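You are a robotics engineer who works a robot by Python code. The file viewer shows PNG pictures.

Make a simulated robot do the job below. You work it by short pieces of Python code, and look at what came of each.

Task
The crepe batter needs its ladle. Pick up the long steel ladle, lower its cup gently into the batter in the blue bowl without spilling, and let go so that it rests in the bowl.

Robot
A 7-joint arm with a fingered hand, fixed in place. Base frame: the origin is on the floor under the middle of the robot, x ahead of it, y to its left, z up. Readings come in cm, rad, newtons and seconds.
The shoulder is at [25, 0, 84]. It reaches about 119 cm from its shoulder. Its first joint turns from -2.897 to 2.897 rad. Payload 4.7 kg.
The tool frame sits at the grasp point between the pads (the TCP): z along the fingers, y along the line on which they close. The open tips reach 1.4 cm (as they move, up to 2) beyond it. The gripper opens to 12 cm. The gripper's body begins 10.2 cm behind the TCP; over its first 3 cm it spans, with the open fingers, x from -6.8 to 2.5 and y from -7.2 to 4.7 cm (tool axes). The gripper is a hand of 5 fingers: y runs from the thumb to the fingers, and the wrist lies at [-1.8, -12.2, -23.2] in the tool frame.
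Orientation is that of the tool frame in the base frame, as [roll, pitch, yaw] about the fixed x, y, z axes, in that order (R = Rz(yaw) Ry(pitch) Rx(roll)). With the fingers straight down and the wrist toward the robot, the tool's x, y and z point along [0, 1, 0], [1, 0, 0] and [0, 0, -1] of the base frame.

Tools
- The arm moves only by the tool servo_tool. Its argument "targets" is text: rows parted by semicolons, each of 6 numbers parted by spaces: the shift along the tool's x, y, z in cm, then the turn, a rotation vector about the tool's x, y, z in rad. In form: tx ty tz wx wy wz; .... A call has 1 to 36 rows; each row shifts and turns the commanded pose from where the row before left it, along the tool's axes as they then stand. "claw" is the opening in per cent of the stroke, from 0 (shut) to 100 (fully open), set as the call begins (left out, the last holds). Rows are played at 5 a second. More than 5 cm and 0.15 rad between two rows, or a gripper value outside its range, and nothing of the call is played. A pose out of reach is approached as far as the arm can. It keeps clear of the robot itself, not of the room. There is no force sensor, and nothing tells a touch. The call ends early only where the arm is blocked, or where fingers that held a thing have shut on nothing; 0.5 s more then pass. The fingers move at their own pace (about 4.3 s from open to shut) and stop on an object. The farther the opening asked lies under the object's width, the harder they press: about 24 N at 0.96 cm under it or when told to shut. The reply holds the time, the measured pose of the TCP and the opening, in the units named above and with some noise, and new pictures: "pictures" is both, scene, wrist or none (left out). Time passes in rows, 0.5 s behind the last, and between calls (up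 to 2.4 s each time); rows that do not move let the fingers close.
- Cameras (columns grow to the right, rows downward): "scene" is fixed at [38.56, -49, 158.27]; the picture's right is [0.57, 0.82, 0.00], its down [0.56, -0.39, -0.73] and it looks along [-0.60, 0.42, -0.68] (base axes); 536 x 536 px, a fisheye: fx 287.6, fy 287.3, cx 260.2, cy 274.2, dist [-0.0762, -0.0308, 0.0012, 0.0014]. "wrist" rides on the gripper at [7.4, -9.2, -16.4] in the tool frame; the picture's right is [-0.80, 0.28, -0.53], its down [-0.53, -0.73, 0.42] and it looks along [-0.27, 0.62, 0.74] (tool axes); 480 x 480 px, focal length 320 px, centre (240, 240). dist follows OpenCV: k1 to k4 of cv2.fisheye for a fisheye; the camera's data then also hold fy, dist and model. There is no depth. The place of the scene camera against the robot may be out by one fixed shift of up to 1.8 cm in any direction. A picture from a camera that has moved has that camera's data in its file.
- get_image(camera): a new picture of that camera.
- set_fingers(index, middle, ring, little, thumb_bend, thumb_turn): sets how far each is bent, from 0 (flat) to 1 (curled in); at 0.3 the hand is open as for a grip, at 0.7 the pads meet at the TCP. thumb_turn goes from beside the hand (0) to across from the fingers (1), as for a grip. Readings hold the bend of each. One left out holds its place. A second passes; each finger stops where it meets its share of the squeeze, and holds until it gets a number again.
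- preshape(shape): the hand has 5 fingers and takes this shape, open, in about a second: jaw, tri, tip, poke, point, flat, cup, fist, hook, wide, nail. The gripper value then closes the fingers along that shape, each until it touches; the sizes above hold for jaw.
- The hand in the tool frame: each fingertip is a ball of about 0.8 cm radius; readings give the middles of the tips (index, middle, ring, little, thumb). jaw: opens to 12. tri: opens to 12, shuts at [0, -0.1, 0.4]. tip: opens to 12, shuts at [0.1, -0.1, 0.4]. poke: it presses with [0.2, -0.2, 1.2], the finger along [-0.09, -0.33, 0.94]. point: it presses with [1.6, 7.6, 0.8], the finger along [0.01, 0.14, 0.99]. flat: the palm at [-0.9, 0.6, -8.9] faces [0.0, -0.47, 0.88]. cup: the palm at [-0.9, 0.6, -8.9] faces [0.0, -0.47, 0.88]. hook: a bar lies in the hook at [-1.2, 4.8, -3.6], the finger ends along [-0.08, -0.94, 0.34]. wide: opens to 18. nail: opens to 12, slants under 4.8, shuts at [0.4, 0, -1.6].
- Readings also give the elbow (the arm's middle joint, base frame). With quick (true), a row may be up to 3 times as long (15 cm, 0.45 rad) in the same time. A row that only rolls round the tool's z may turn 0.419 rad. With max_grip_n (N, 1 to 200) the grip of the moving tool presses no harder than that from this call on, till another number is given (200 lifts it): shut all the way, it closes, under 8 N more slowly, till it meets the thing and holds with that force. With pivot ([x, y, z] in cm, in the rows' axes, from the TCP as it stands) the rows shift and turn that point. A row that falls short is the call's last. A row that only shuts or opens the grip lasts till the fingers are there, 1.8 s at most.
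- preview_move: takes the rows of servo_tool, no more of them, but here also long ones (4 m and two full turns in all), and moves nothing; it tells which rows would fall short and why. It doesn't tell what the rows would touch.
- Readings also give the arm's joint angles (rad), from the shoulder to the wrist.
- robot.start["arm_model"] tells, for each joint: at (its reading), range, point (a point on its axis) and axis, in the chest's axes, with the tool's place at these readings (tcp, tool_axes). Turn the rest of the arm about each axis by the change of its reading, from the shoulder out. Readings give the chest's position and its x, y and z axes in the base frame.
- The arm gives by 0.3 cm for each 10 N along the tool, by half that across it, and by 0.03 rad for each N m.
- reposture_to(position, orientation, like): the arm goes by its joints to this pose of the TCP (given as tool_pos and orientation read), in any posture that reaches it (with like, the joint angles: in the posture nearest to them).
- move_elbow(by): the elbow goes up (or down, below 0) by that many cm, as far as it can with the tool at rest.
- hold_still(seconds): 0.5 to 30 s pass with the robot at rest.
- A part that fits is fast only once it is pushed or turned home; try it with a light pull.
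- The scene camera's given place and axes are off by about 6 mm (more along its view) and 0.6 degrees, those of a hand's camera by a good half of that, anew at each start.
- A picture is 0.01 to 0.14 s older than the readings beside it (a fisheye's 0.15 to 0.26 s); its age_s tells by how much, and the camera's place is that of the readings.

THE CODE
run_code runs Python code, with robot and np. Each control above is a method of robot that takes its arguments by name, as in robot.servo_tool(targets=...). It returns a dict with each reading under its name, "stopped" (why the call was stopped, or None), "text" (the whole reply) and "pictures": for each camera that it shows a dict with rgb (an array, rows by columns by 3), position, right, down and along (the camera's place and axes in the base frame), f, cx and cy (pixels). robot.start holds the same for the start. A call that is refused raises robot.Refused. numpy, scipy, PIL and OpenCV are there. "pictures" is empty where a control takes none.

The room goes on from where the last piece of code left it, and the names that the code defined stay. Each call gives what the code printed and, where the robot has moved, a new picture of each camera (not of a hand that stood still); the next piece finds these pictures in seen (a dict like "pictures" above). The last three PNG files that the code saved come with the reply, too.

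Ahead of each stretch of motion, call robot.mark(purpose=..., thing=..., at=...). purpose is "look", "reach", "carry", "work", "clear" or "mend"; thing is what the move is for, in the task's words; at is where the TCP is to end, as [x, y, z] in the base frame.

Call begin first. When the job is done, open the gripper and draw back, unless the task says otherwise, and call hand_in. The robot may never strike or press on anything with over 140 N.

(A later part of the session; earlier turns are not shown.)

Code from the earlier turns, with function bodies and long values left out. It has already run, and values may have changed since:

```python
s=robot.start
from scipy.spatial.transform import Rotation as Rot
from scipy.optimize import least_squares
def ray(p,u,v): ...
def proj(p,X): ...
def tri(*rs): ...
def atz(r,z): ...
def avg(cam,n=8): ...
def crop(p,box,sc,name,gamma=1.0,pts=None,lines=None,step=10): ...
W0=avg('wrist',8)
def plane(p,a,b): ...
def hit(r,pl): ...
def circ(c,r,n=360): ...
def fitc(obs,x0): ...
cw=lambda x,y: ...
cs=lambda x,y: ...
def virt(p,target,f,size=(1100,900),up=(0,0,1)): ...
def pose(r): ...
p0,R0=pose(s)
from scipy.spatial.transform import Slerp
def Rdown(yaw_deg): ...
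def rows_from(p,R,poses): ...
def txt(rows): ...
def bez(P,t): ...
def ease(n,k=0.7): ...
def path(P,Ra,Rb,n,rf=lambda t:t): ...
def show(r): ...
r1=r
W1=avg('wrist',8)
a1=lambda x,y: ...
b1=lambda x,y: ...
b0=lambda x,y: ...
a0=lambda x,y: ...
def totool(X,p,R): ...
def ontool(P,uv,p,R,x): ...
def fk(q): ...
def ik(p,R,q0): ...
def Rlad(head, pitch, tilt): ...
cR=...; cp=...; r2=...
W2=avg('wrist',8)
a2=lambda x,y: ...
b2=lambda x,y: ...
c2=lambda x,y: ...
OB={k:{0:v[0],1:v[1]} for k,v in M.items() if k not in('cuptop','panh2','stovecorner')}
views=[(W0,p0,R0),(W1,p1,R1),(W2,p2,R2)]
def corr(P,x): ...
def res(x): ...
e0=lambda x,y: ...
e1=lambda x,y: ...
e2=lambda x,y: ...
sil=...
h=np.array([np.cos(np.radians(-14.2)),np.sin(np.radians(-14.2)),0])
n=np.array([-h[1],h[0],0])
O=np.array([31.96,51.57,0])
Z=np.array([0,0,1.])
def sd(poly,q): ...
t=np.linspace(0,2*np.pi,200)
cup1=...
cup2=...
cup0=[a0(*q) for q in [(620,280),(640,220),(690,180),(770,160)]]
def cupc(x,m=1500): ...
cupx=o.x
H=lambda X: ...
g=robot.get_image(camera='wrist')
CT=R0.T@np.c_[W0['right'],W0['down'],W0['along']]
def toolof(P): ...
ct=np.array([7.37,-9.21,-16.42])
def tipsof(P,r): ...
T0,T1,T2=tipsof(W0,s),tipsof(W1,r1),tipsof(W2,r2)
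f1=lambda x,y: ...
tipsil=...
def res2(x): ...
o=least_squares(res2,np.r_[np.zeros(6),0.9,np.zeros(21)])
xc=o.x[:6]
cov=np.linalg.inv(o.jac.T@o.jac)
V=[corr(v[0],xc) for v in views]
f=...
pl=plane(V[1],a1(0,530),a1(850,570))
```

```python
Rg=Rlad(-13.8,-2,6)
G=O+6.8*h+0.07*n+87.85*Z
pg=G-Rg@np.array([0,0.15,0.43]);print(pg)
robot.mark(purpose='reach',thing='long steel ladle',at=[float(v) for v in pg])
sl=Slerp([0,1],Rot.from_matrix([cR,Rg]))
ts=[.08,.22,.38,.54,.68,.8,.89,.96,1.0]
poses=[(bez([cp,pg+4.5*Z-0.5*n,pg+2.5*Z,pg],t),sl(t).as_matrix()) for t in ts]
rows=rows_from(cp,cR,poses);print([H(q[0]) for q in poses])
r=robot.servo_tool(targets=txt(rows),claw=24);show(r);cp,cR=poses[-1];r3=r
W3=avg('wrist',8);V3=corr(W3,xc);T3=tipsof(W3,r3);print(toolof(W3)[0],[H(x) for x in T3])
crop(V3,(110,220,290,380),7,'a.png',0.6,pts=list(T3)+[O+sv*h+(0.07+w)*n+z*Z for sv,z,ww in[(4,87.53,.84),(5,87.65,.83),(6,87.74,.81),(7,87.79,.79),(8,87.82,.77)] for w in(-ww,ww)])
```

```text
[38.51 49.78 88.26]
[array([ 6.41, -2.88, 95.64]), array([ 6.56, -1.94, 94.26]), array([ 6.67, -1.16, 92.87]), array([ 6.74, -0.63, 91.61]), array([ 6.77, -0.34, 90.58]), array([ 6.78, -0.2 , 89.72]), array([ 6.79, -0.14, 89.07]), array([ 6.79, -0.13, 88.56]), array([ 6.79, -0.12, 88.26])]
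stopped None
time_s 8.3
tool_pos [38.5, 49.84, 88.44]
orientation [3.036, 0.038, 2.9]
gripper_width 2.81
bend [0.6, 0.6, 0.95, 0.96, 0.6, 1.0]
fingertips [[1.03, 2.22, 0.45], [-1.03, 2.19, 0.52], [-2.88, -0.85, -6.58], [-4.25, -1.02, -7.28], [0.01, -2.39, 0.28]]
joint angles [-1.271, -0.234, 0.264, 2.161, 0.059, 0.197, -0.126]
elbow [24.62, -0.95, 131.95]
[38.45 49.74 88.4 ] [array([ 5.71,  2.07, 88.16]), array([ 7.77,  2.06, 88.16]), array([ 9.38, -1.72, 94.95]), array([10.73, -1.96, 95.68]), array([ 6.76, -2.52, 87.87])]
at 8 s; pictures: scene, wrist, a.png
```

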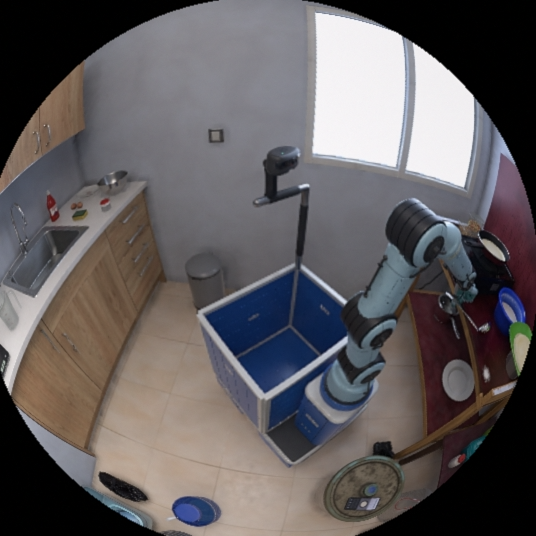

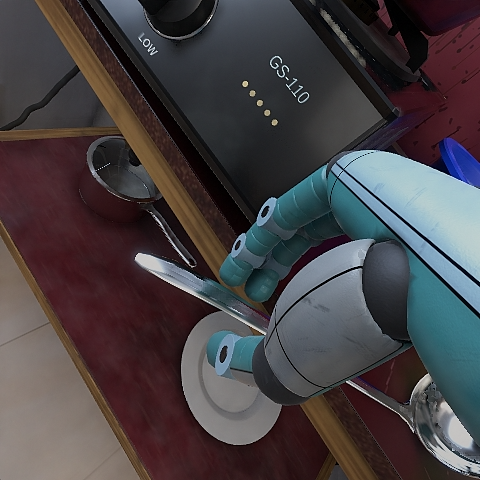

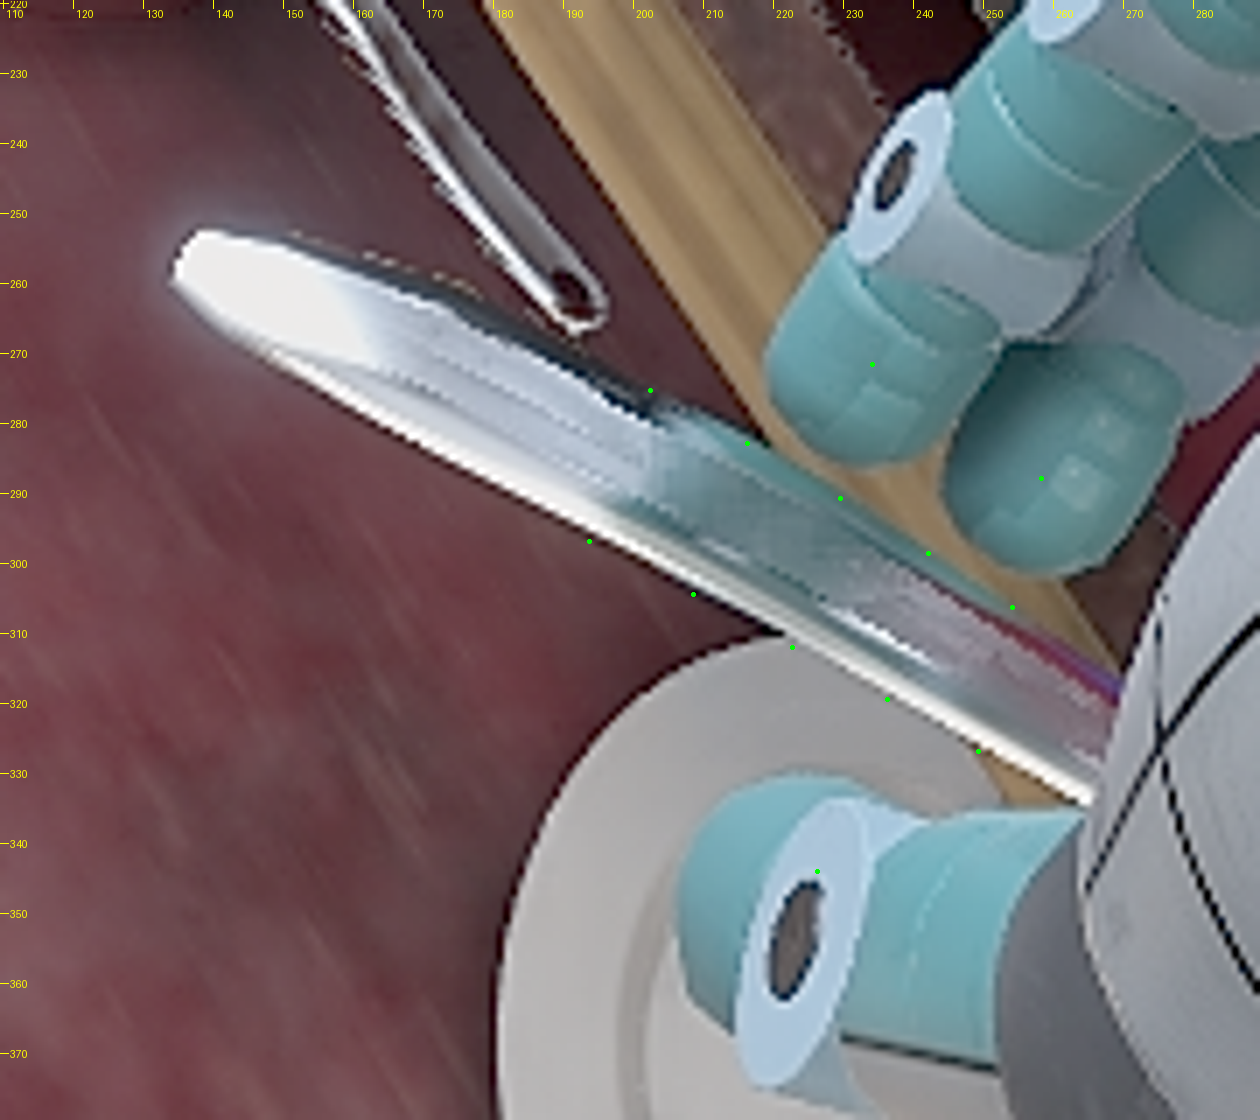

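```python
Rg=Rlad(-13.8,-2,4.5)
poses=[(cp-0.27*Z,Rg)]
r=robot.servo_tool(targets=txt(rows_from(cp,cR,poses)));cp,cR=poses[-1]
Wx=avg('wrist',1);Tx=tipsof(Wx,r);print(toolof(Wx)[0],[H(Tx[i]) for i in(0,1,4)])
zm=(Tx[0][2]+Tx[1][2]+2*Tx[4][2])/4;print(zm)
if abs(zm-87.75)<0.13:
    r=robot.servo_tool(targets=txt(np.zeros((2,6))),claw=0);show(r);r4=r
    W4=avg('wrist',8);V4=corr(W4,xc);T4=tipsof(W4,r4);print(toolof(W4)[0],[H(T4[i]) for i in(0,1,4)])
    HP=[O+sv*h+(0.07+w)*n+z*Z for sv,z,ww in[(0,86.7,0),(2,87.23,.78),(4,87.53,.84),(6,87.74,.81),(8,87.82,.77)] for w in(-ww,ww)]
    crop(V4,(110,220,290,380),7,'a.png',0.6,pts=list(T4)+HP)
```

```text
[38.5  49.56 88.15] [array([ 5.8 ,  1.9 , 87.85]), array([ 7.86,  1.88, 87.85]), array([ 6.85, -2.71, 87.68])]
87.76487966578642
stopped None
time_s 11.0
tool_pos [38.53, 49.83, 88.13]
orientation [3.061, 0.038, 2.897]
gripper_width 0.14
bend [0.71, 0.72, 1.0, 1.0, 0.7, 1.0]
fingertips [[0.89, 0.53, 0.5], [-1.07, 0.21, 0.16], [-2.96, -0.79, -7.61], [-4.4, -0.72, -8.17], [0.14, -0.24, 0.06]]
joint angles [-1.271, -0.22, 0.26, 2.15, 0.049, 0.227, -0.115]
elbow [24.75, 0.29, 131.86]
[38.51 49.56 88.14] [array([ 5.96,  0.22, 87.65]), array([ 7.91, -0.12, 88.04]), array([ 6.7 , -0.58, 88.06])]
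at 11 s; pictures: scene, wrist, a.png
```

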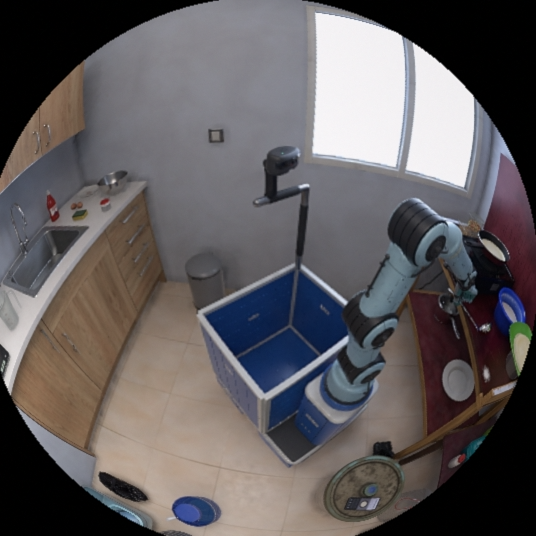

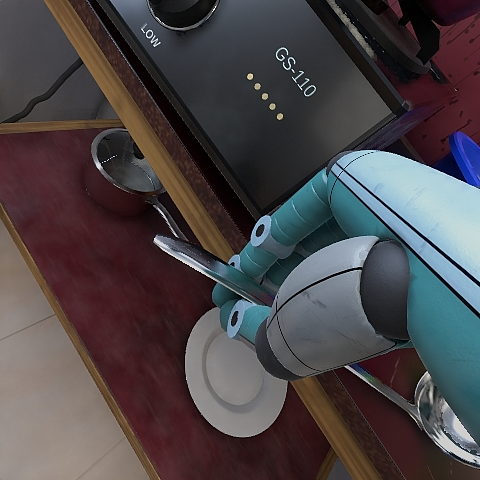

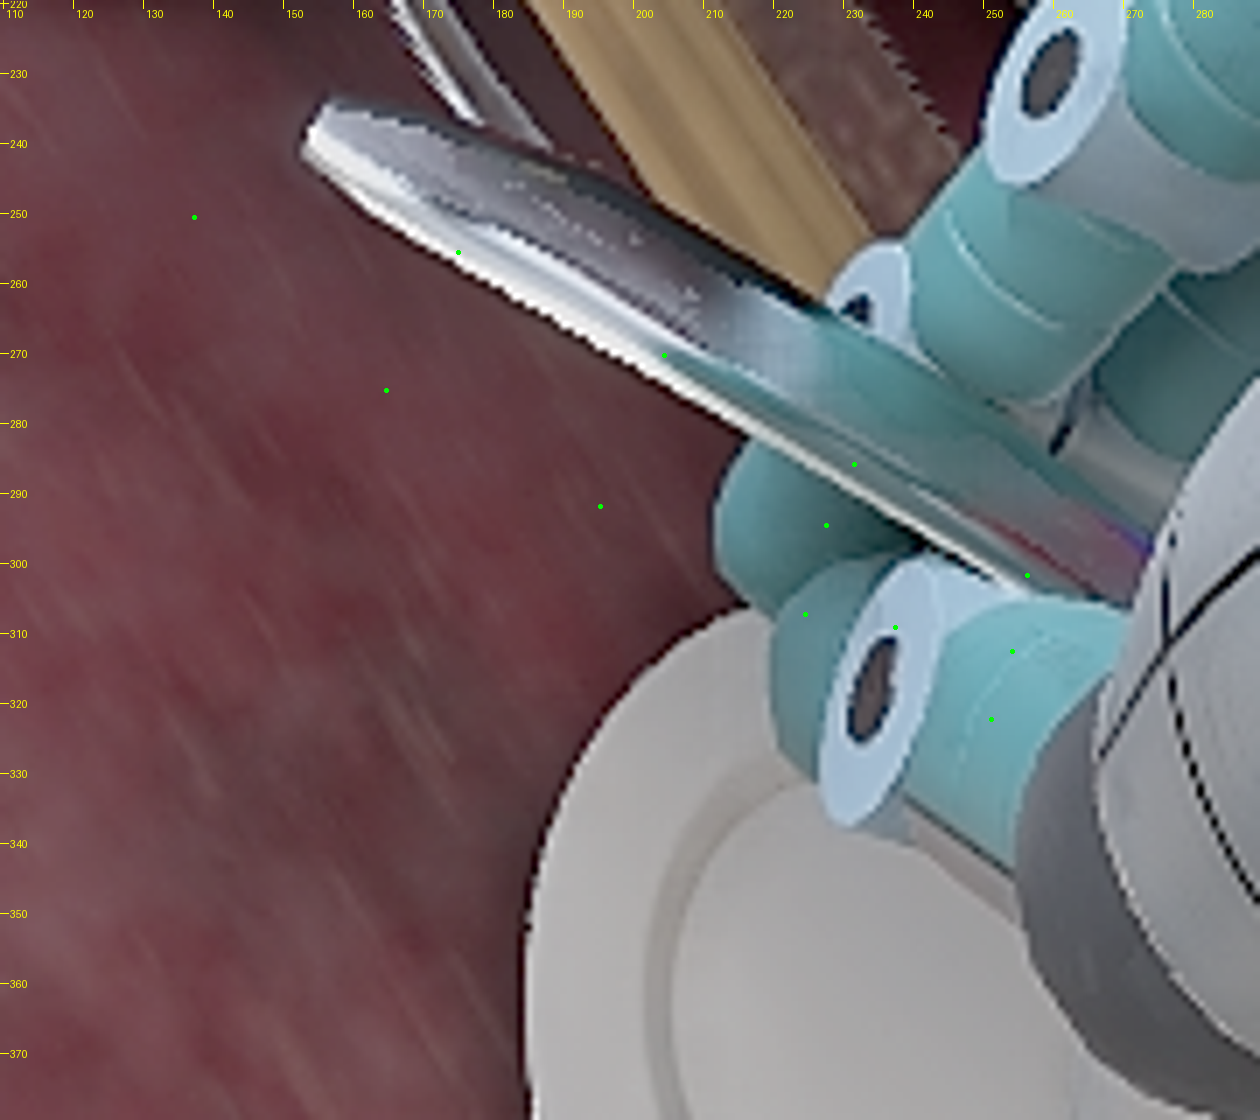

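```python
p4,R4=toolof(W4);p3,R3=toolof(W3)
a3=lambda x,y:(110+x/7-.5,220+y/7-.5)
neck=O+24*h+0.12*n+87.75*Z; end0=O+0.03*n+86.67*Z;L=np.linalg.norm(neck-end0)
o_,d_=ray(V4,*a3(311,127))
ts_=np.linspace(12,30,4000);k=np.argmin(abs(np.linalg.norm(o_+ts_[:,None]*d_-neck,axis=1)-L));print('end',H(o_+ts_[k]*d_))
print('end w=0',H(hit((o_,d_),(O,n))))
for tt in (17,18,19,20): X=o_+tt*d_;print(tt,H(X),np.linalg.norm(X-neck)-L,totool(X,p4,R4))
def ont(P,uv,x):
    p,R=toolof(P);return totool(hit(ray(corr(P,xc),*uv),(p+x*R[:,0],R[:,0])),p,R)
J=[(W0,s,a0(608,352),a0(767,238)),(W1,r1,(244.8,227.7),(271.3,197.7)),(W2,r2,a2(907,75),c2(1168,1108)),(W3,r3,a3(895,176),(265.5,210.5)),(W4,r4,a3(853,318),a3(1050,73))]
for dx in(0.9,1.0,1.1):
  for P,rr,dip,pip in J:
    tp=np.array(rr['fingertips'][0]);D=ont(P,dip,tp[0]+dx);Q=ont(P,pip,tp[0]+dx+.08)
    print(dx,tp,D,Q,np.linalg.norm((D-tp)[1:]).round(2),np.linalg.norm((D-Q)[1:]).round(2))
cc=cupc(cupx,40)+np.array([0,0.06,-0.3])
crop(V3,(320,340,480,480),6,'a.png',0.6,pts=cc)
crop(V4,(320,340,480,480),6,'b.png',0.6,pts=cc)
S4=avg('scene',10);Vv=virt(S4,[45,48,93],3000);crop(Vv,(0,0,1100,900),1,'c.png',0.6,step=100)
```

```text
end [ 0.71  4.04 83.32]
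end w=0 [ 0.24  0.   88.73]
17 [ 0.16 -0.62 89.55] -0.11000687716969182 [ 6.62 -0.1  -1.65]
18 [ 0.24 -0.02 88.75] -0.23829662476149238 [ 6.58  0.43 -0.81]
19 [ 0.31  0.58 87.95] -0.3250492821934401 [6.53 0.96 0.04]
20 [ 0.38  1.17 87.15] -0.36980783725027777 [6.49 1.49 0.89]
0.9 [0.75 6.82 0.38] [ 1.65  6.17 -1.12] [ 1.73  5.59 -3.67] 1.63 2.62
0.9 [1.04 3.76 0.5 ] [ 1.94  4.68 -0.93] [ 2.02  5.49 -3.66] 1.7 2.84
0.9 [1.01 2.55 0.57] [ 1.91  3.71 -0.69] [ 1.99  4.8  -3.38] 1.72 2.9
0.9 [1.03 2.22 0.45] [ 1.93  3.28 -0.75] [ 2.01  4.5  -3.44] 1.6 2.95
0.9 [0.89 0.53 0.5 ] [ 1.79  1.75 -0.68] [ 1.87  3.11 -3.21] 1.69 2.88
1.0 [0.75 6.82 0.38] [ 1.75  5.9  -1.37] [ 1.83  5.33 -3.88] 1.98 2.57
1.0 [1.04 3.76 0.5 ] [ 2.04  4.43 -1.21] [ 2.12  5.22 -3.89] 1.84 2.79
1.0 [1.01 2.55 0.57] [ 2.01  3.48 -0.97] [ 2.09  4.54 -3.61] 1.8 2.84
1.0 [1.03 2.22 0.45] [ 2.03  3.05 -1.03] [ 2.11  4.24 -3.67] 1.7 2.9
1.0 [0.89 0.53 0.5 ] [ 1.89  1.56 -0.95] [ 1.97  2.89 -3.44] 1.78 2.83
1.1 [0.75 6.82 0.38] [ 1.85  5.64 -1.63] [ 1.93  5.07 -4.1 ] 2.34 2.53
1.1 [1.04 3.76 0.5 ] [ 2.14  4.18 -1.49] [ 2.22  4.95 -4.12] 2.03 2.74
1.1 [1.01 2.55 0.57] [ 2.11  3.25 -1.25] [ 2.19  4.28 -3.85] 1.95 2.79
1.1 [1.03 2.22 0.45] [ 2.13  2.83 -1.31] [ 2.21  3.99 -3.9 ] 1.86 2.84
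1.1 [0.89 0.53 0.5 ] [ 1.99  1.36 -1.22] [ 2.07  2.67 -3.67] 1.91 2.78
at 11 s; pictures: a.png, b.png, c.png
```

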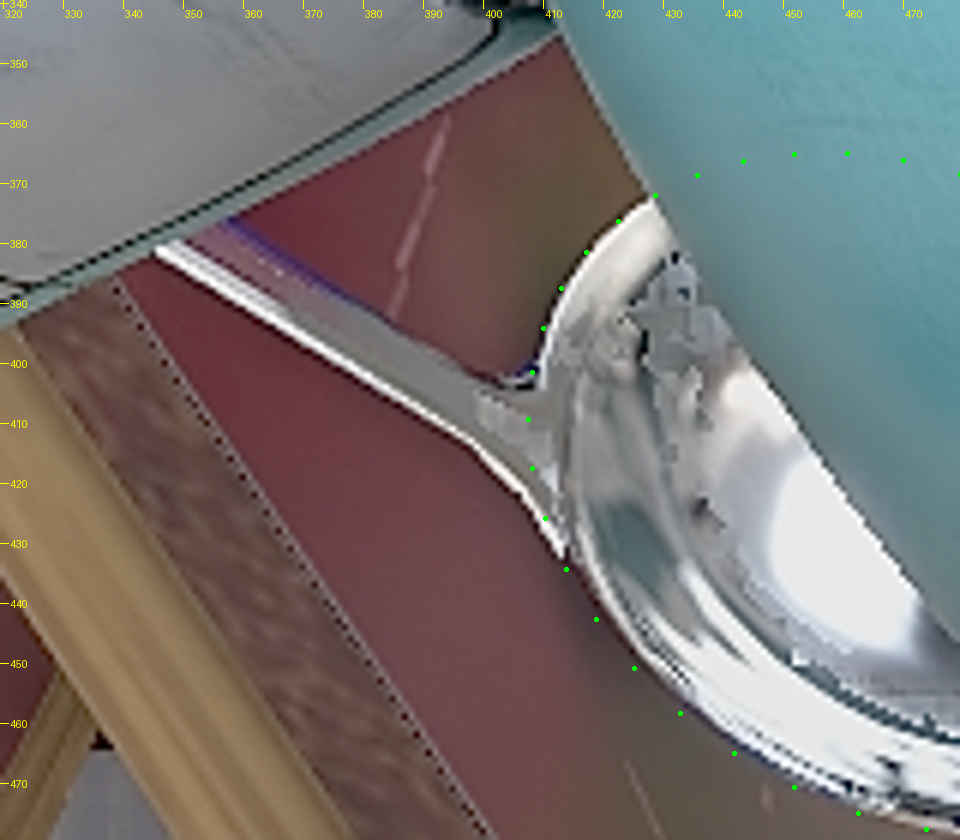

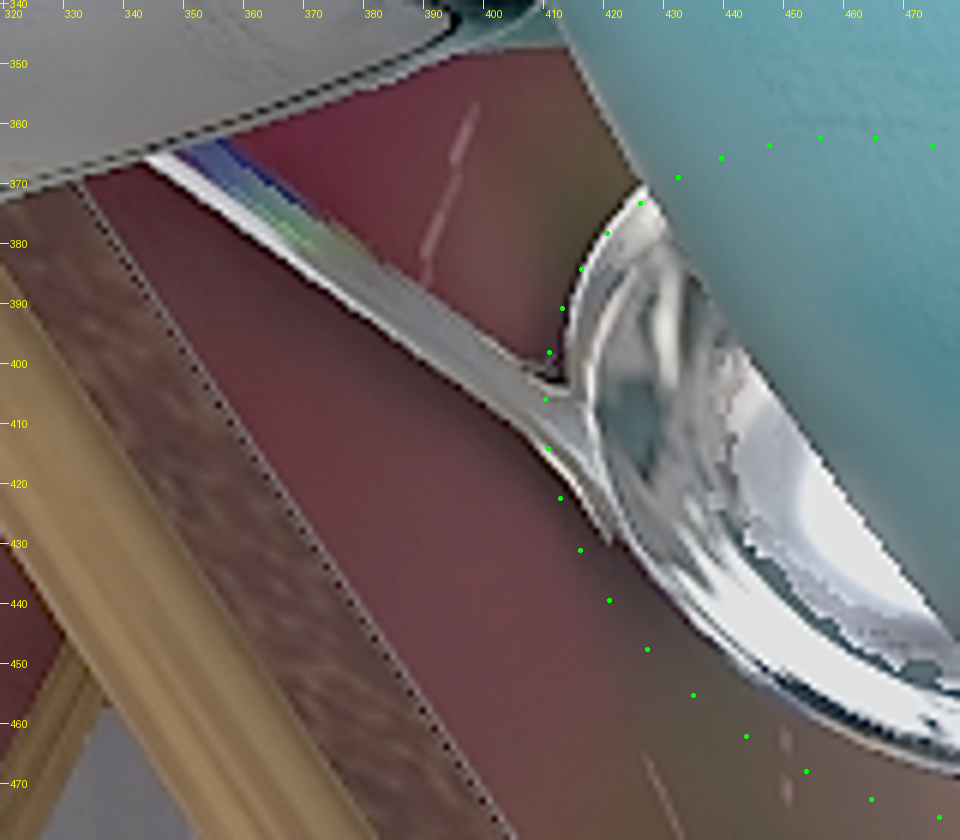

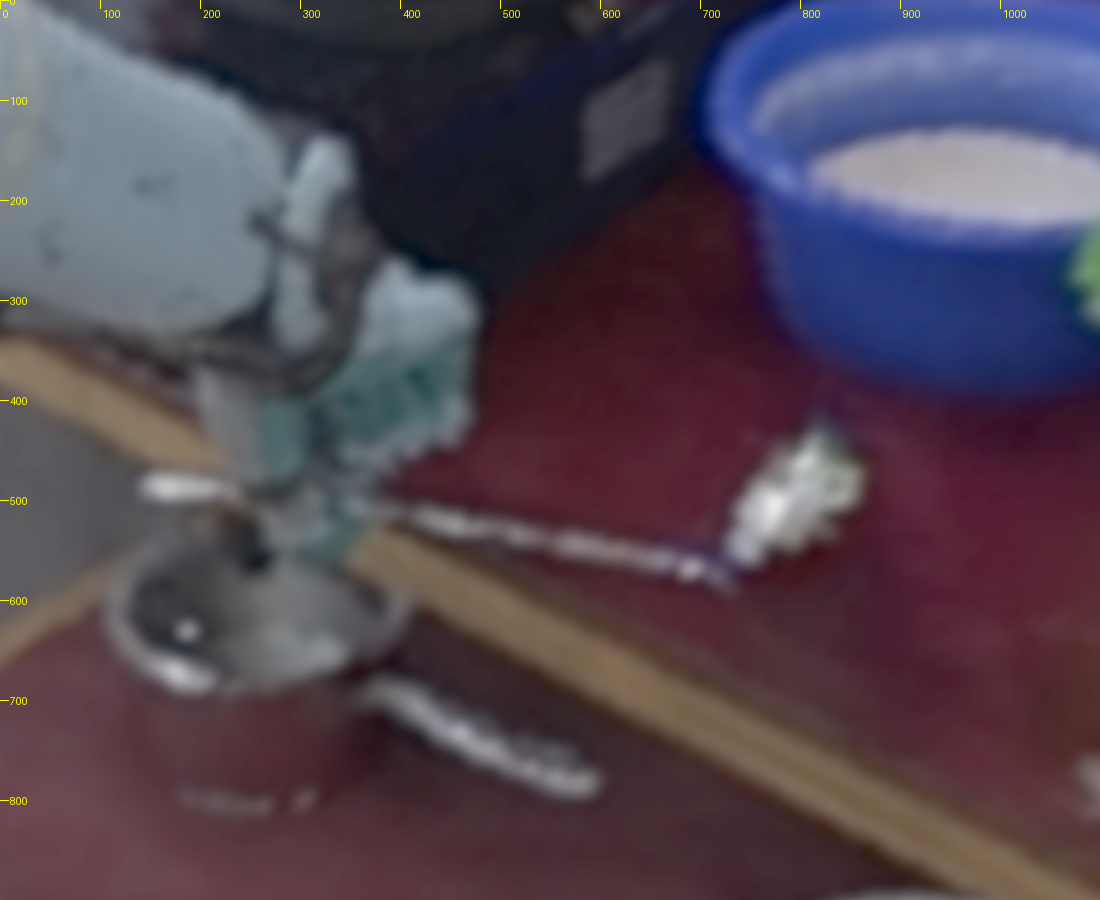

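```python
q4=r4['joint angles']
for tl in(55,60,65,70,75,80):
    Rt=Rlad(-14,-5,tl);pt=O+5.5*h+87.72*Z-Rt@np.array([0,0,0.43])
    q,e=ik(pt,Rt,q4);print(tl,q,round(e,2),fk(q)[2][[2,3,5]].ravel())
    poses=path([cp,pt],cR,Rt,14)
    print(robot.preview_move(targets=txt(rows_from(cp,cR,poses)))['text'][:300])
crop(W1,(265,20,410,170),8,'a.png',0.7)
crop(W0,(250,40,395,190),8,'b.png',0.7)
```

```text
55 [-1.27 -0.44  0.77  2.33 -0.06 -1.12 -0.06] 0.0 [ 21.89  -9.9  105.99  25.36   1.45 127.72  32.33  24.25  91.39]
would fall short: row 10, 11 (row 10: joint 2, 3, 5 at its end (1 is at the shoulder); short by 0.1 cm and 0.052 rad; another posture of the arm reaches the last pose)
fingertips at the last pose, as now bent (base frame): [[36.4, 50.7, 88.2], [38.3, 49.9, 88.2], [38.1, 42.7, 92.0], [39.2, 42.0, 92.
60 [-1.27 -0.45  0.86  2.3  -0.07 -1.26 -0.06] 0.0 [ 21.76 -10.01 105.93  25.87   3.03 126.56  32.48  24.    89.09]
would fall short: row 8, 11 (row 8: joint 3 at its end (1 is at the shoulder); short by 0.1 cm and 0.07 rad; another posture of the arm reaches the last pose)
fingertips at the last pose, as now bent (base frame): [[36.4, 50.7, 88.2], [38.2, 49.9, 88.2], [38.1, 42.4, 91.4], [39.2, 41.6, 91.8], [37.0
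65 [-1.26 -0.45  0.95  2.25 -0.09 -1.39 -0.06] 0.0 [ 21.67 -10.02 105.91  26.44   4.71 125.23  32.67  23.95  86.77]
would fall short: row 10, 11, 12 (row 10: joint 2, 3, 5 at its end (1 is at the shoulder); short by 0.2 cm and 0.087 rad; another posture of the arm reaches the last pose)
fingertips at the last pose, as now bent (base frame): [[36.4, 50.6, 88.2], [38.2, 49.8, 88.2], [38.1, 42.2, 90.8], [39.2, 41.3,
70 [-1.25 -0.45  1.04  2.2  -0.1  -1.52 -0.06] 0.0 [ 21.63  -9.88 105.97  27.06   6.47 123.75  32.92  24.09  84.47]
would fall short: row 7, 10 (row 7: joint 3 at its end (1 is at the shoulder); short by 0.0 cm and 0.07 rad; another posture of the arm reaches the last pose)
fingertips at the last pose, as now bent (base frame): [[36.4, 50.6, 88.3], [38.2, 49.8, 88.2], [38.1, 42.0, 90.1], [39.2, 41.1, 90.4], [37.0
75 [-1.24 -0.43  1.12  2.14 -0.11 -1.65 -0.06] 0.0 [ 21.67  -9.55 106.12  27.73   8.3  122.16  33.21  24.43  82.19]
would fall short: row 7, 9, 10 (row 7: joint 3 at its end (1 is at the shoulder); short by 0.1 cm and 0.105 rad; another posture of the arm reaches the last pose)
fingertips at the last pose, as now bent (base frame): [[36.3, 50.5, 88.3], [38.2, 49.8, 88.2], [38.1, 41.8, 89.4], [39.2, 40.9, 89.7], [
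80 [-1.24 -0.41  1.2   2.08 -0.12 -1.77 -0.06] 0.0 [ 21.8   -9.01 106.36  28.44  10.2  120.5   33.54  24.96  79.95]
would fall short: row 8, 9, 10 (row 8: joint 2, 3, 5 at its end (1 is at the shoulder); short by 0.1 cm and 0.052 rad; another posture of the arm reaches the last pose)
fingertips at the last pose, as now bent (base frame): [[36.3, 50.5, 88.3], [38.2, 49.8, 88.2], [38.1, 41.7, 88.7], [39.2, 40.8, 88
at 11 s; pictures: scene, wrist, a.png, b.png
```

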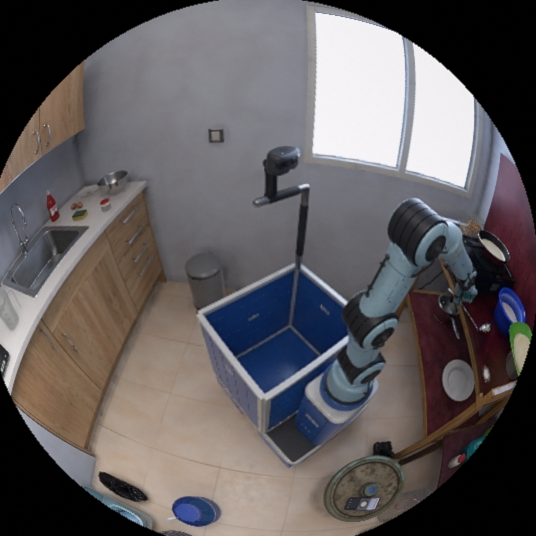

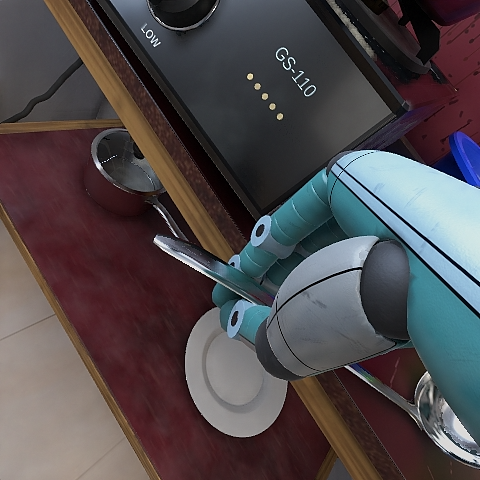

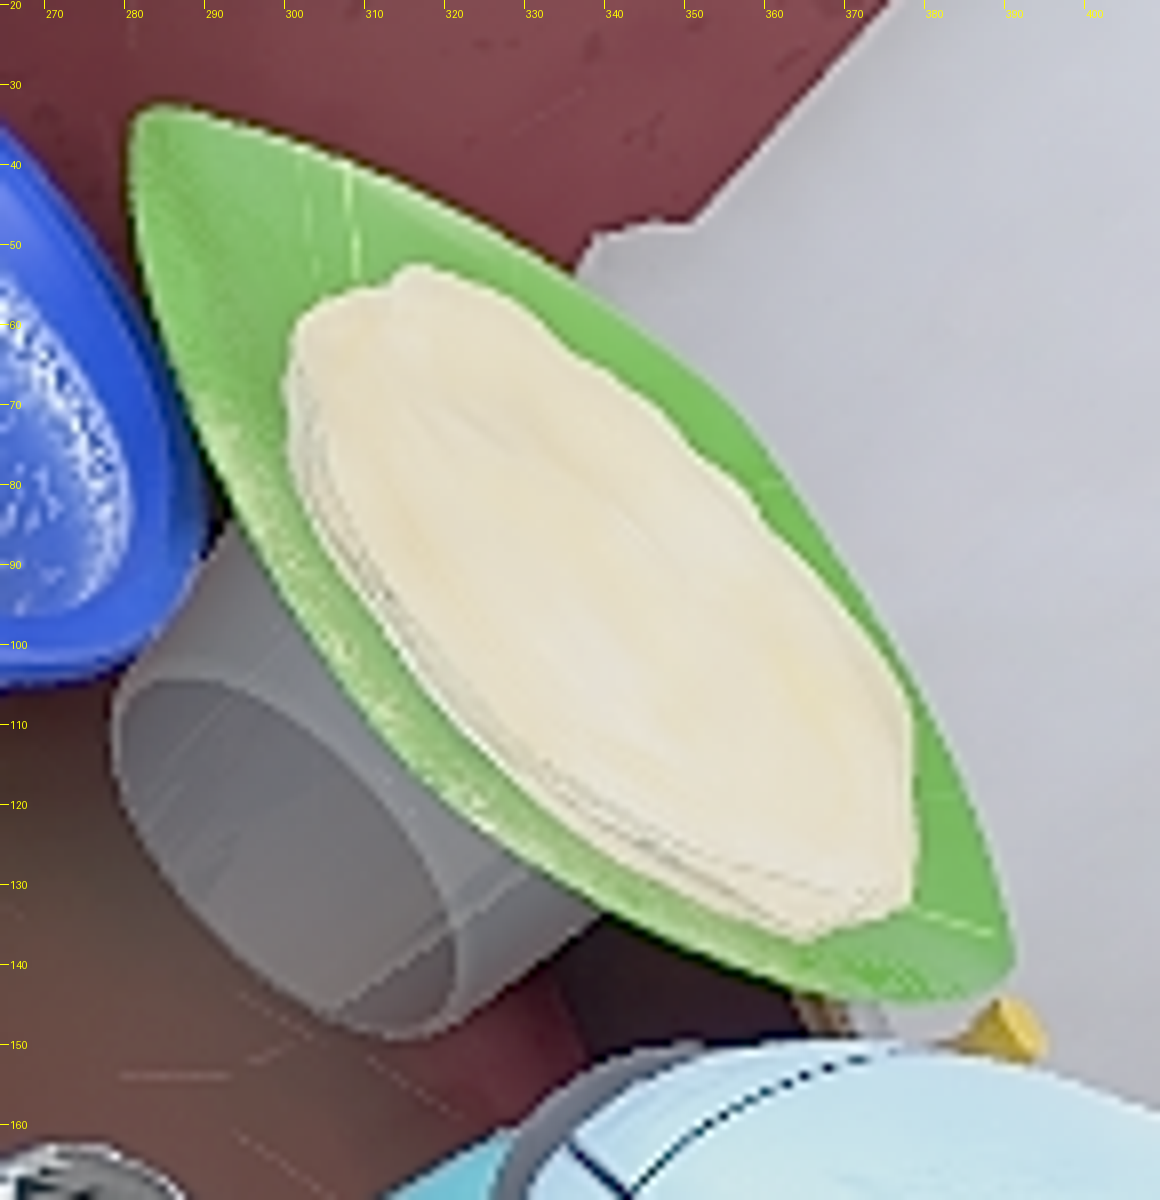

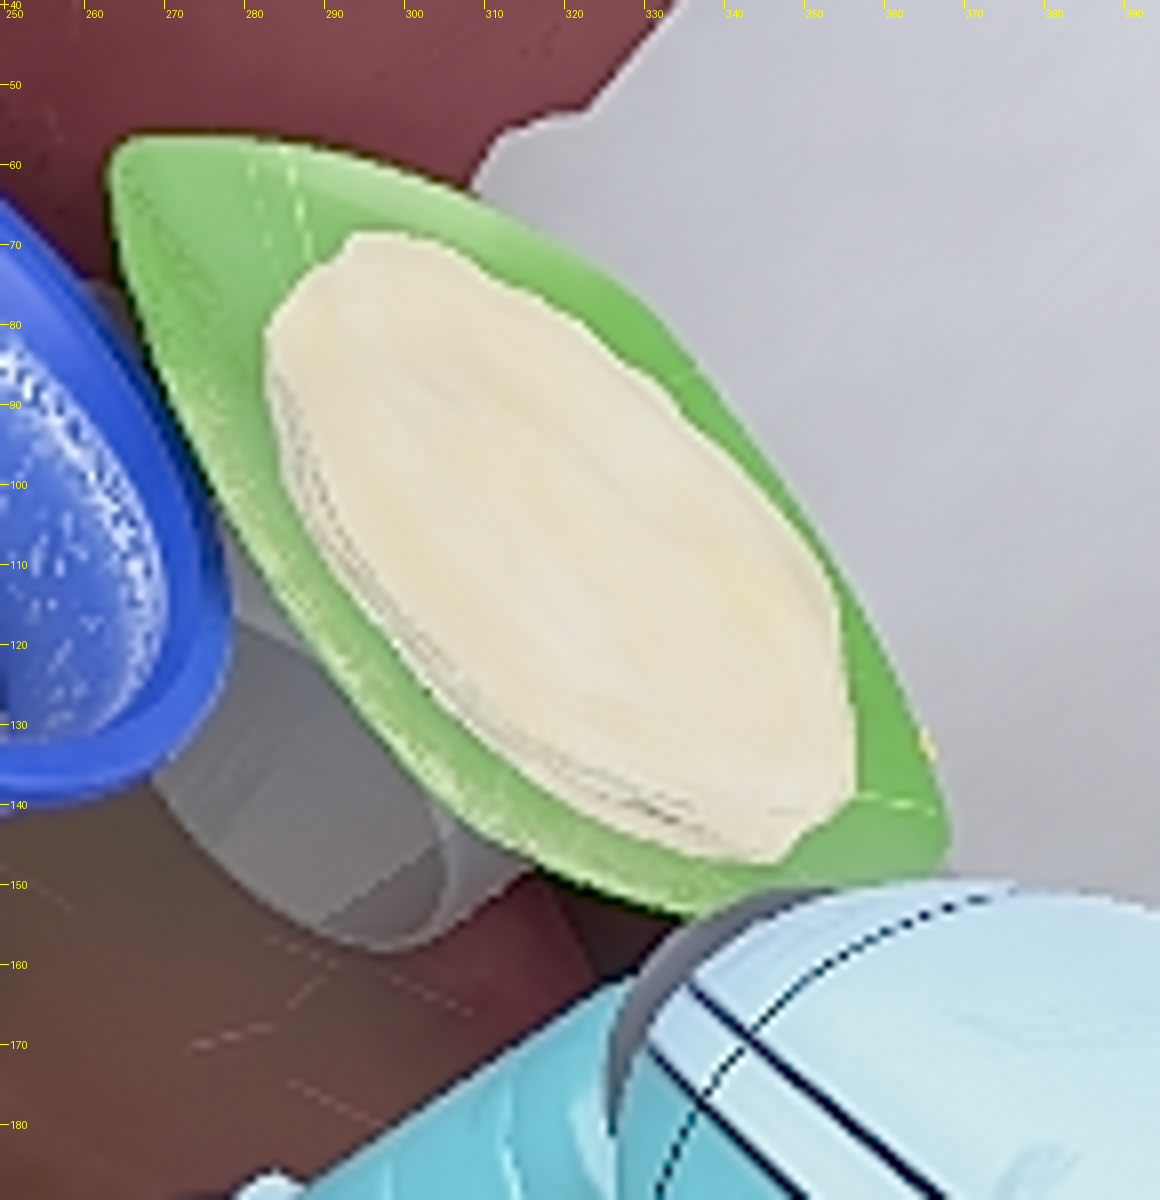

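```python
g1=lambda x,y:(265+x/8-.5,20+y/8-.5);g0=lambda x,y:(250+x/8-.5,40+y/8-.5)
for nm,u0,u1 in [('L corner',(118,145),(142,110)),('R corner',(950,850),(1013,970)),('far',(650,300),(730,395)),('crepe',(355,234),(410,266)),('crepe2',(770,862),(803,941))]:
    print(nm,*tri(ray(V[0],*g0(*u0)),ray(V[1],*g1(*u1))))
for uv in [(130,200),(190,430),(300,640),(430,800),(600,905),(800,985),(950,1000)]: print(atz(ray(V[1],*g1(*uv)),101.5))
print('table right',atz(ray(V[1],*g1(545,965)),87.7),atz(ray(V[1],*g1(585,1055)),87.7))
def ik2(p,R,q0):
    q0=np.array(q0)
    def f(q):
        a,B,_=fk(q);return np.r_[a-p,30*Rot.from_matrix(B.T@R).as_rotvec(),0.05*(q-q0),30*q[4]]
    return least_squares(f,q0).x
pa,Ra,_=fk(np.array(q4));print('fk err',pa-cp,Rot.from_matrix(Ra.T@cR).as_rotvec()*57.3)
q=q4
for tl in(4.5,10,15,20,30,45,65):
    Rt=Rlad(-14,-4,tl);pt=O+6*h+87.72*Z-Rt@np.array([0,0,0.43]);q=ik2(pt,Rt,q);B=fk(q)[1]
    print(tl,q,Rot.from_matrix(B@Rdown(180).T).as_euler('ZYX',degrees=True))
for hd in(-13,-14,-15,-16,-17,-18):
    tls=[9,17,25,33,41,49,57,64,68]
    poses=[]
    for i,tl in enumerate(tls):
        u=(tl-4.5)/63.5
        Rt=Rlad(hd+(-14-hd)*max(0,(u-.4)/.6),-2-3*u,tl);poses.append((O+(6.8-1.3*u)*h+87.75*Z-Rt@np.array([0,0,0.43]),Rt))
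    print(hd,robot.preview_move(targets=txt(rows_from(cp,cR,poses)))['text'].split('\n')[0])
```

```text
L corner [83.65 62.89 99.66] [0.08, 0.08]
R corner [ 84.43  31.13 100.06] [0.05, 0.05]
far [ 98.1   46.48 100.72] [0.08, 0.08]
crepe [90.98 55.71 99.16] [0.01, 0.01]
crepe2 [79.47 36.56 98.59] [0.09, 0.09]
[ 74.12  60.56 101.5 ]
[ 67.99  55.97 101.5 ]
[ 64.73  51.39 101.5 ]
[ 63.81  47.29 101.5 ]
[ 66.    42.98 101.5 ]
[ 70.44  37.83 101.5 ]
[ 76.09  33.84 101.5 ]
table right [91.65 38.51 87.7 ] [89.25 35.91 87.7 ]
fk err [-0.05  0.07  0.1 ] [ 0.    0.09 -0.07]
4.5 [-1.29 -1.49  2.81 -0.19 -0.01  1.29 -0.07] [-13.34  -3.17   4.53]
10 [-1.29 -2.45  3.37 -0.09 -0.01  1.49 -0.07] [-13.45  -3.42  10.02]
15 [-1.29 -2.49  3.59 -0.4  -0.01  1.53 -0.08] [-13.58  -3.63  15.01]
20 [-1.29 -2.49  3.72 -0.59 -0.    1.5  -0.08] [-13.74  -3.81  20.01]
30 [-1.29 -2.42  3.89 -0.88  0.    1.38 -0.08] [-14.15  -4.08  30.  ]
45 [-1.29 -2.94  4.63 -1.42  0.01  1.44 -0.08] [-14.89  -4.2   44.99]
65 [-1.29 -3.64  5.93 -2.24  0.02  1.32 -0.07] [-15.82  -3.77  65.  ]
-13 would fall short: row 5, 7, 8 (row 5: joint 3 at its end (1 is at the shoulder); short by 0.2 cm and 0.14 rad; another posture of the arm reaches the last pose)
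-14 would fall short: row 5, 6, 7, 8, 9 (row 5: joint 3 at its end (1 is at the shoulder); short by 0.2 cm and 0.14 rad; another posture of the arm reaches the last pose)
-15 every row is in reach
-16 would fall short: row 5, 6, 7, 8, 9 (row 5: joint 3 at its end (1 is at the shoulder); short by 0.2 cm and 0.122 rad; another posture of the arm reaches the last pose)
-17 would fall short: row 5, 7, 8, 9 (row 5: joint 3 at its end (1 is at the shoulder); short by 0.2 cm and 0.122 rad; another posture of the arm reaches the last pose)
-18 would fall short: row 5, 7, 8, 9 (row 5: joint 3 at its end (1 is at the shoulder); short by 0.2 cm and 0.122 rad; another posture of the arm reaches the last pose)
at 11 s; pictures: scene, wrist
```

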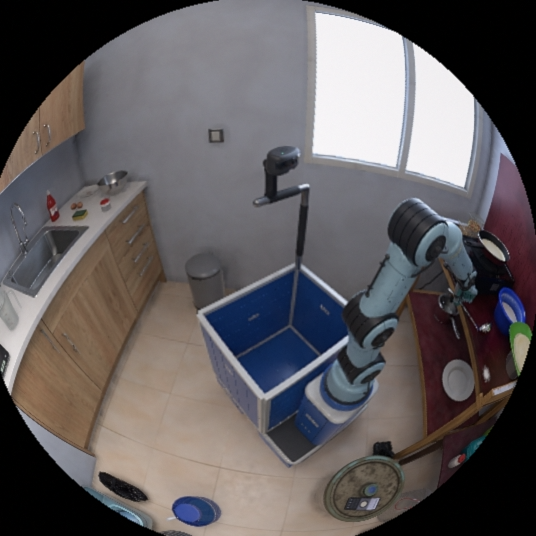

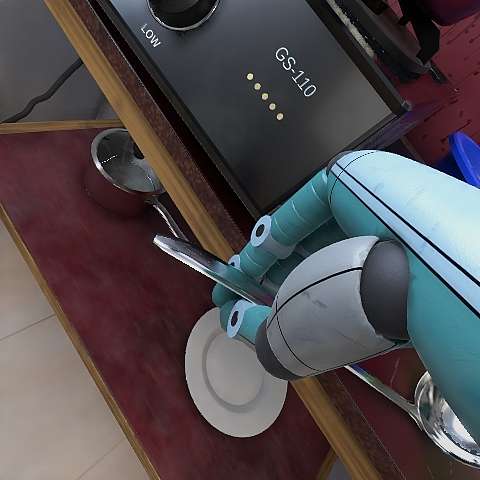

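```python
def swing(tl1,N,hd=-14,s1=5.5,p1=-5,k=0.5,hd1=-14):
    poses=[]
    for u in ease(N,k):
        Rt=Rlad(-13.8+(hd1+13.8)*u+(hd+14)*np.sin(np.pi*u**.6),-2+(p1+2)*u,4.5+(tl1-4.5)*u)
        poses.append((O+(6.8+(s1-6.8)*u)*h+(87.58+0.17*u)*Z-Rt@np.array([0,0,0.43])-0.1*(1-u)*n,Rt))
    return poses
for tl1 in(30,40,65):
  for N in(12,20,30):
    for hd in(-13,-14,-15):
        print(tl1,N,hd,robot.preview_move(targets=txt(rows_from(cp,cR,swing(tl1,N,hd))))['text'].split('\n')[0])
```

```text
30 12 -13 every row is in reach
30 12 -14 every row is in reach
30 12 -15 every row is in reach
30 20 -13 every row is in reach
30 20 -14 every row is in reach
30 20 -15 every row is in reach
30 30 -13 every row is in reach
30 30 -14 every row is in reach
30 30 -15 every row is in reach
40 12 -13 every row is in reach
40 12 -14 every row is in reach
40 12 -15 every row is in reach
40 20 -13 every row is in reach
40 20 -14 every row is in reach
40 20 -15 every row is in reach
40 30 -13 every row is in reach
40 30 -14 every row is in reach
40 30 -15 every row is in reach
65 12 -13 would fall short: row 9 (row 9: joint 2, 3, 5 at its end (1 is at the shoulder); short by 0.1 cm and 0.087 rad; another posture of the arm reaches the last pose)
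65 12 -14 would fall short: row 8, 9, 10, 11 (row 8: joint 2, 3, 5 at its end (1 is at the shoulder); short by 0.2 cm and 0.105 rad; another posture of the arm reaches the last pose)
65 12 -15 every row is in reach
65 20 -13 would fall short: row 14, 17 (row 14: joint 2, 3, 5 at its end (1 is at the shoulder); short by 0.1 cm and 0.07 rad; another posture of the arm reaches the last pose)
65 20 -14 would fall short: row 11, 12, 13, 14, 15 (row 11: joint 3 at its end (1 is at the shoulder); short by 0.1 cm and 0.052 rad; another posture of the arm reaches the last pose)
65 20 -15 every row is in reach
65 30 -13 every row is in reach
65 30 -14 every row is in reach
65 30 -15 every row is in reach
at 11 s; pictures: scene, wrist
```

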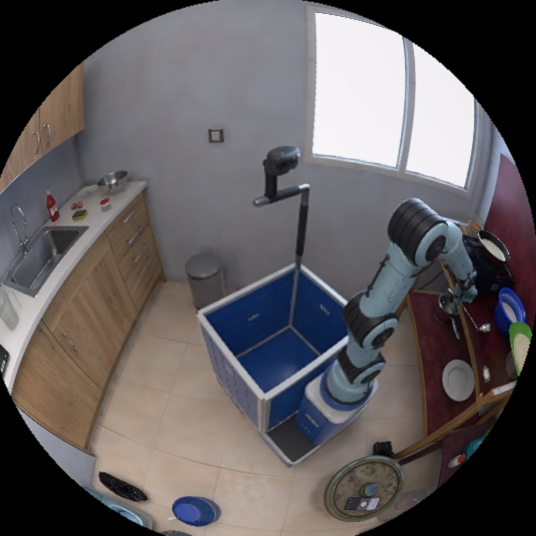

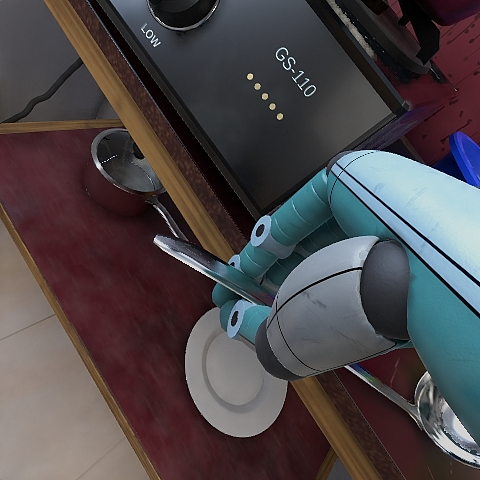

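```python
robot.mark(purpose='mend',thing='long steel ladle',at=[37.2,49.8,87.9])
r=robot.servo_tool(targets=txt(np.zeros((1,6))),claw=26);show(r);r5=r
W5=avg('wrist',8);V5=corr(W5,xc);T5=tipsof(W5,r5);print(toolof(W5)[0],[H(T5[i]) for i in(0,1,4)])
crop(V5,(110,220,480,480),4,'a.png',0.6,pts=list(T5[[0,1,4]])+HP+list(cc),step=20)
```

```text
stopped None
time_s 12.7
tool_pos [38.53, 49.83, 88.13]
orientation [3.061, 0.038, 2.897]
gripper_width 2.97
bend [0.6, 0.59, 0.95, 0.96, 0.6, 1.0]
fingertips [[1.04, 2.4, 0.46], [-0.97, 2.4, 0.46], [-3.0, -0.74, -6.61], [-4.34, -1.03, -7.33], [-0.11, -2.57, 0.4]]
joint angles [-1.271, -0.22, 0.26, 2.15, 0.051, 0.227, -0.117]
elbow [24.75, 0.29, 131.86]
[38.52 49.56 88.14] [array([ 5.81,  2.08, 87.84]), array([ 7.81,  2.09, 87.91]), array([ 6.99, -2.87, 87.54])]
at 13 s; pictures: scene, wrist, a.png
```

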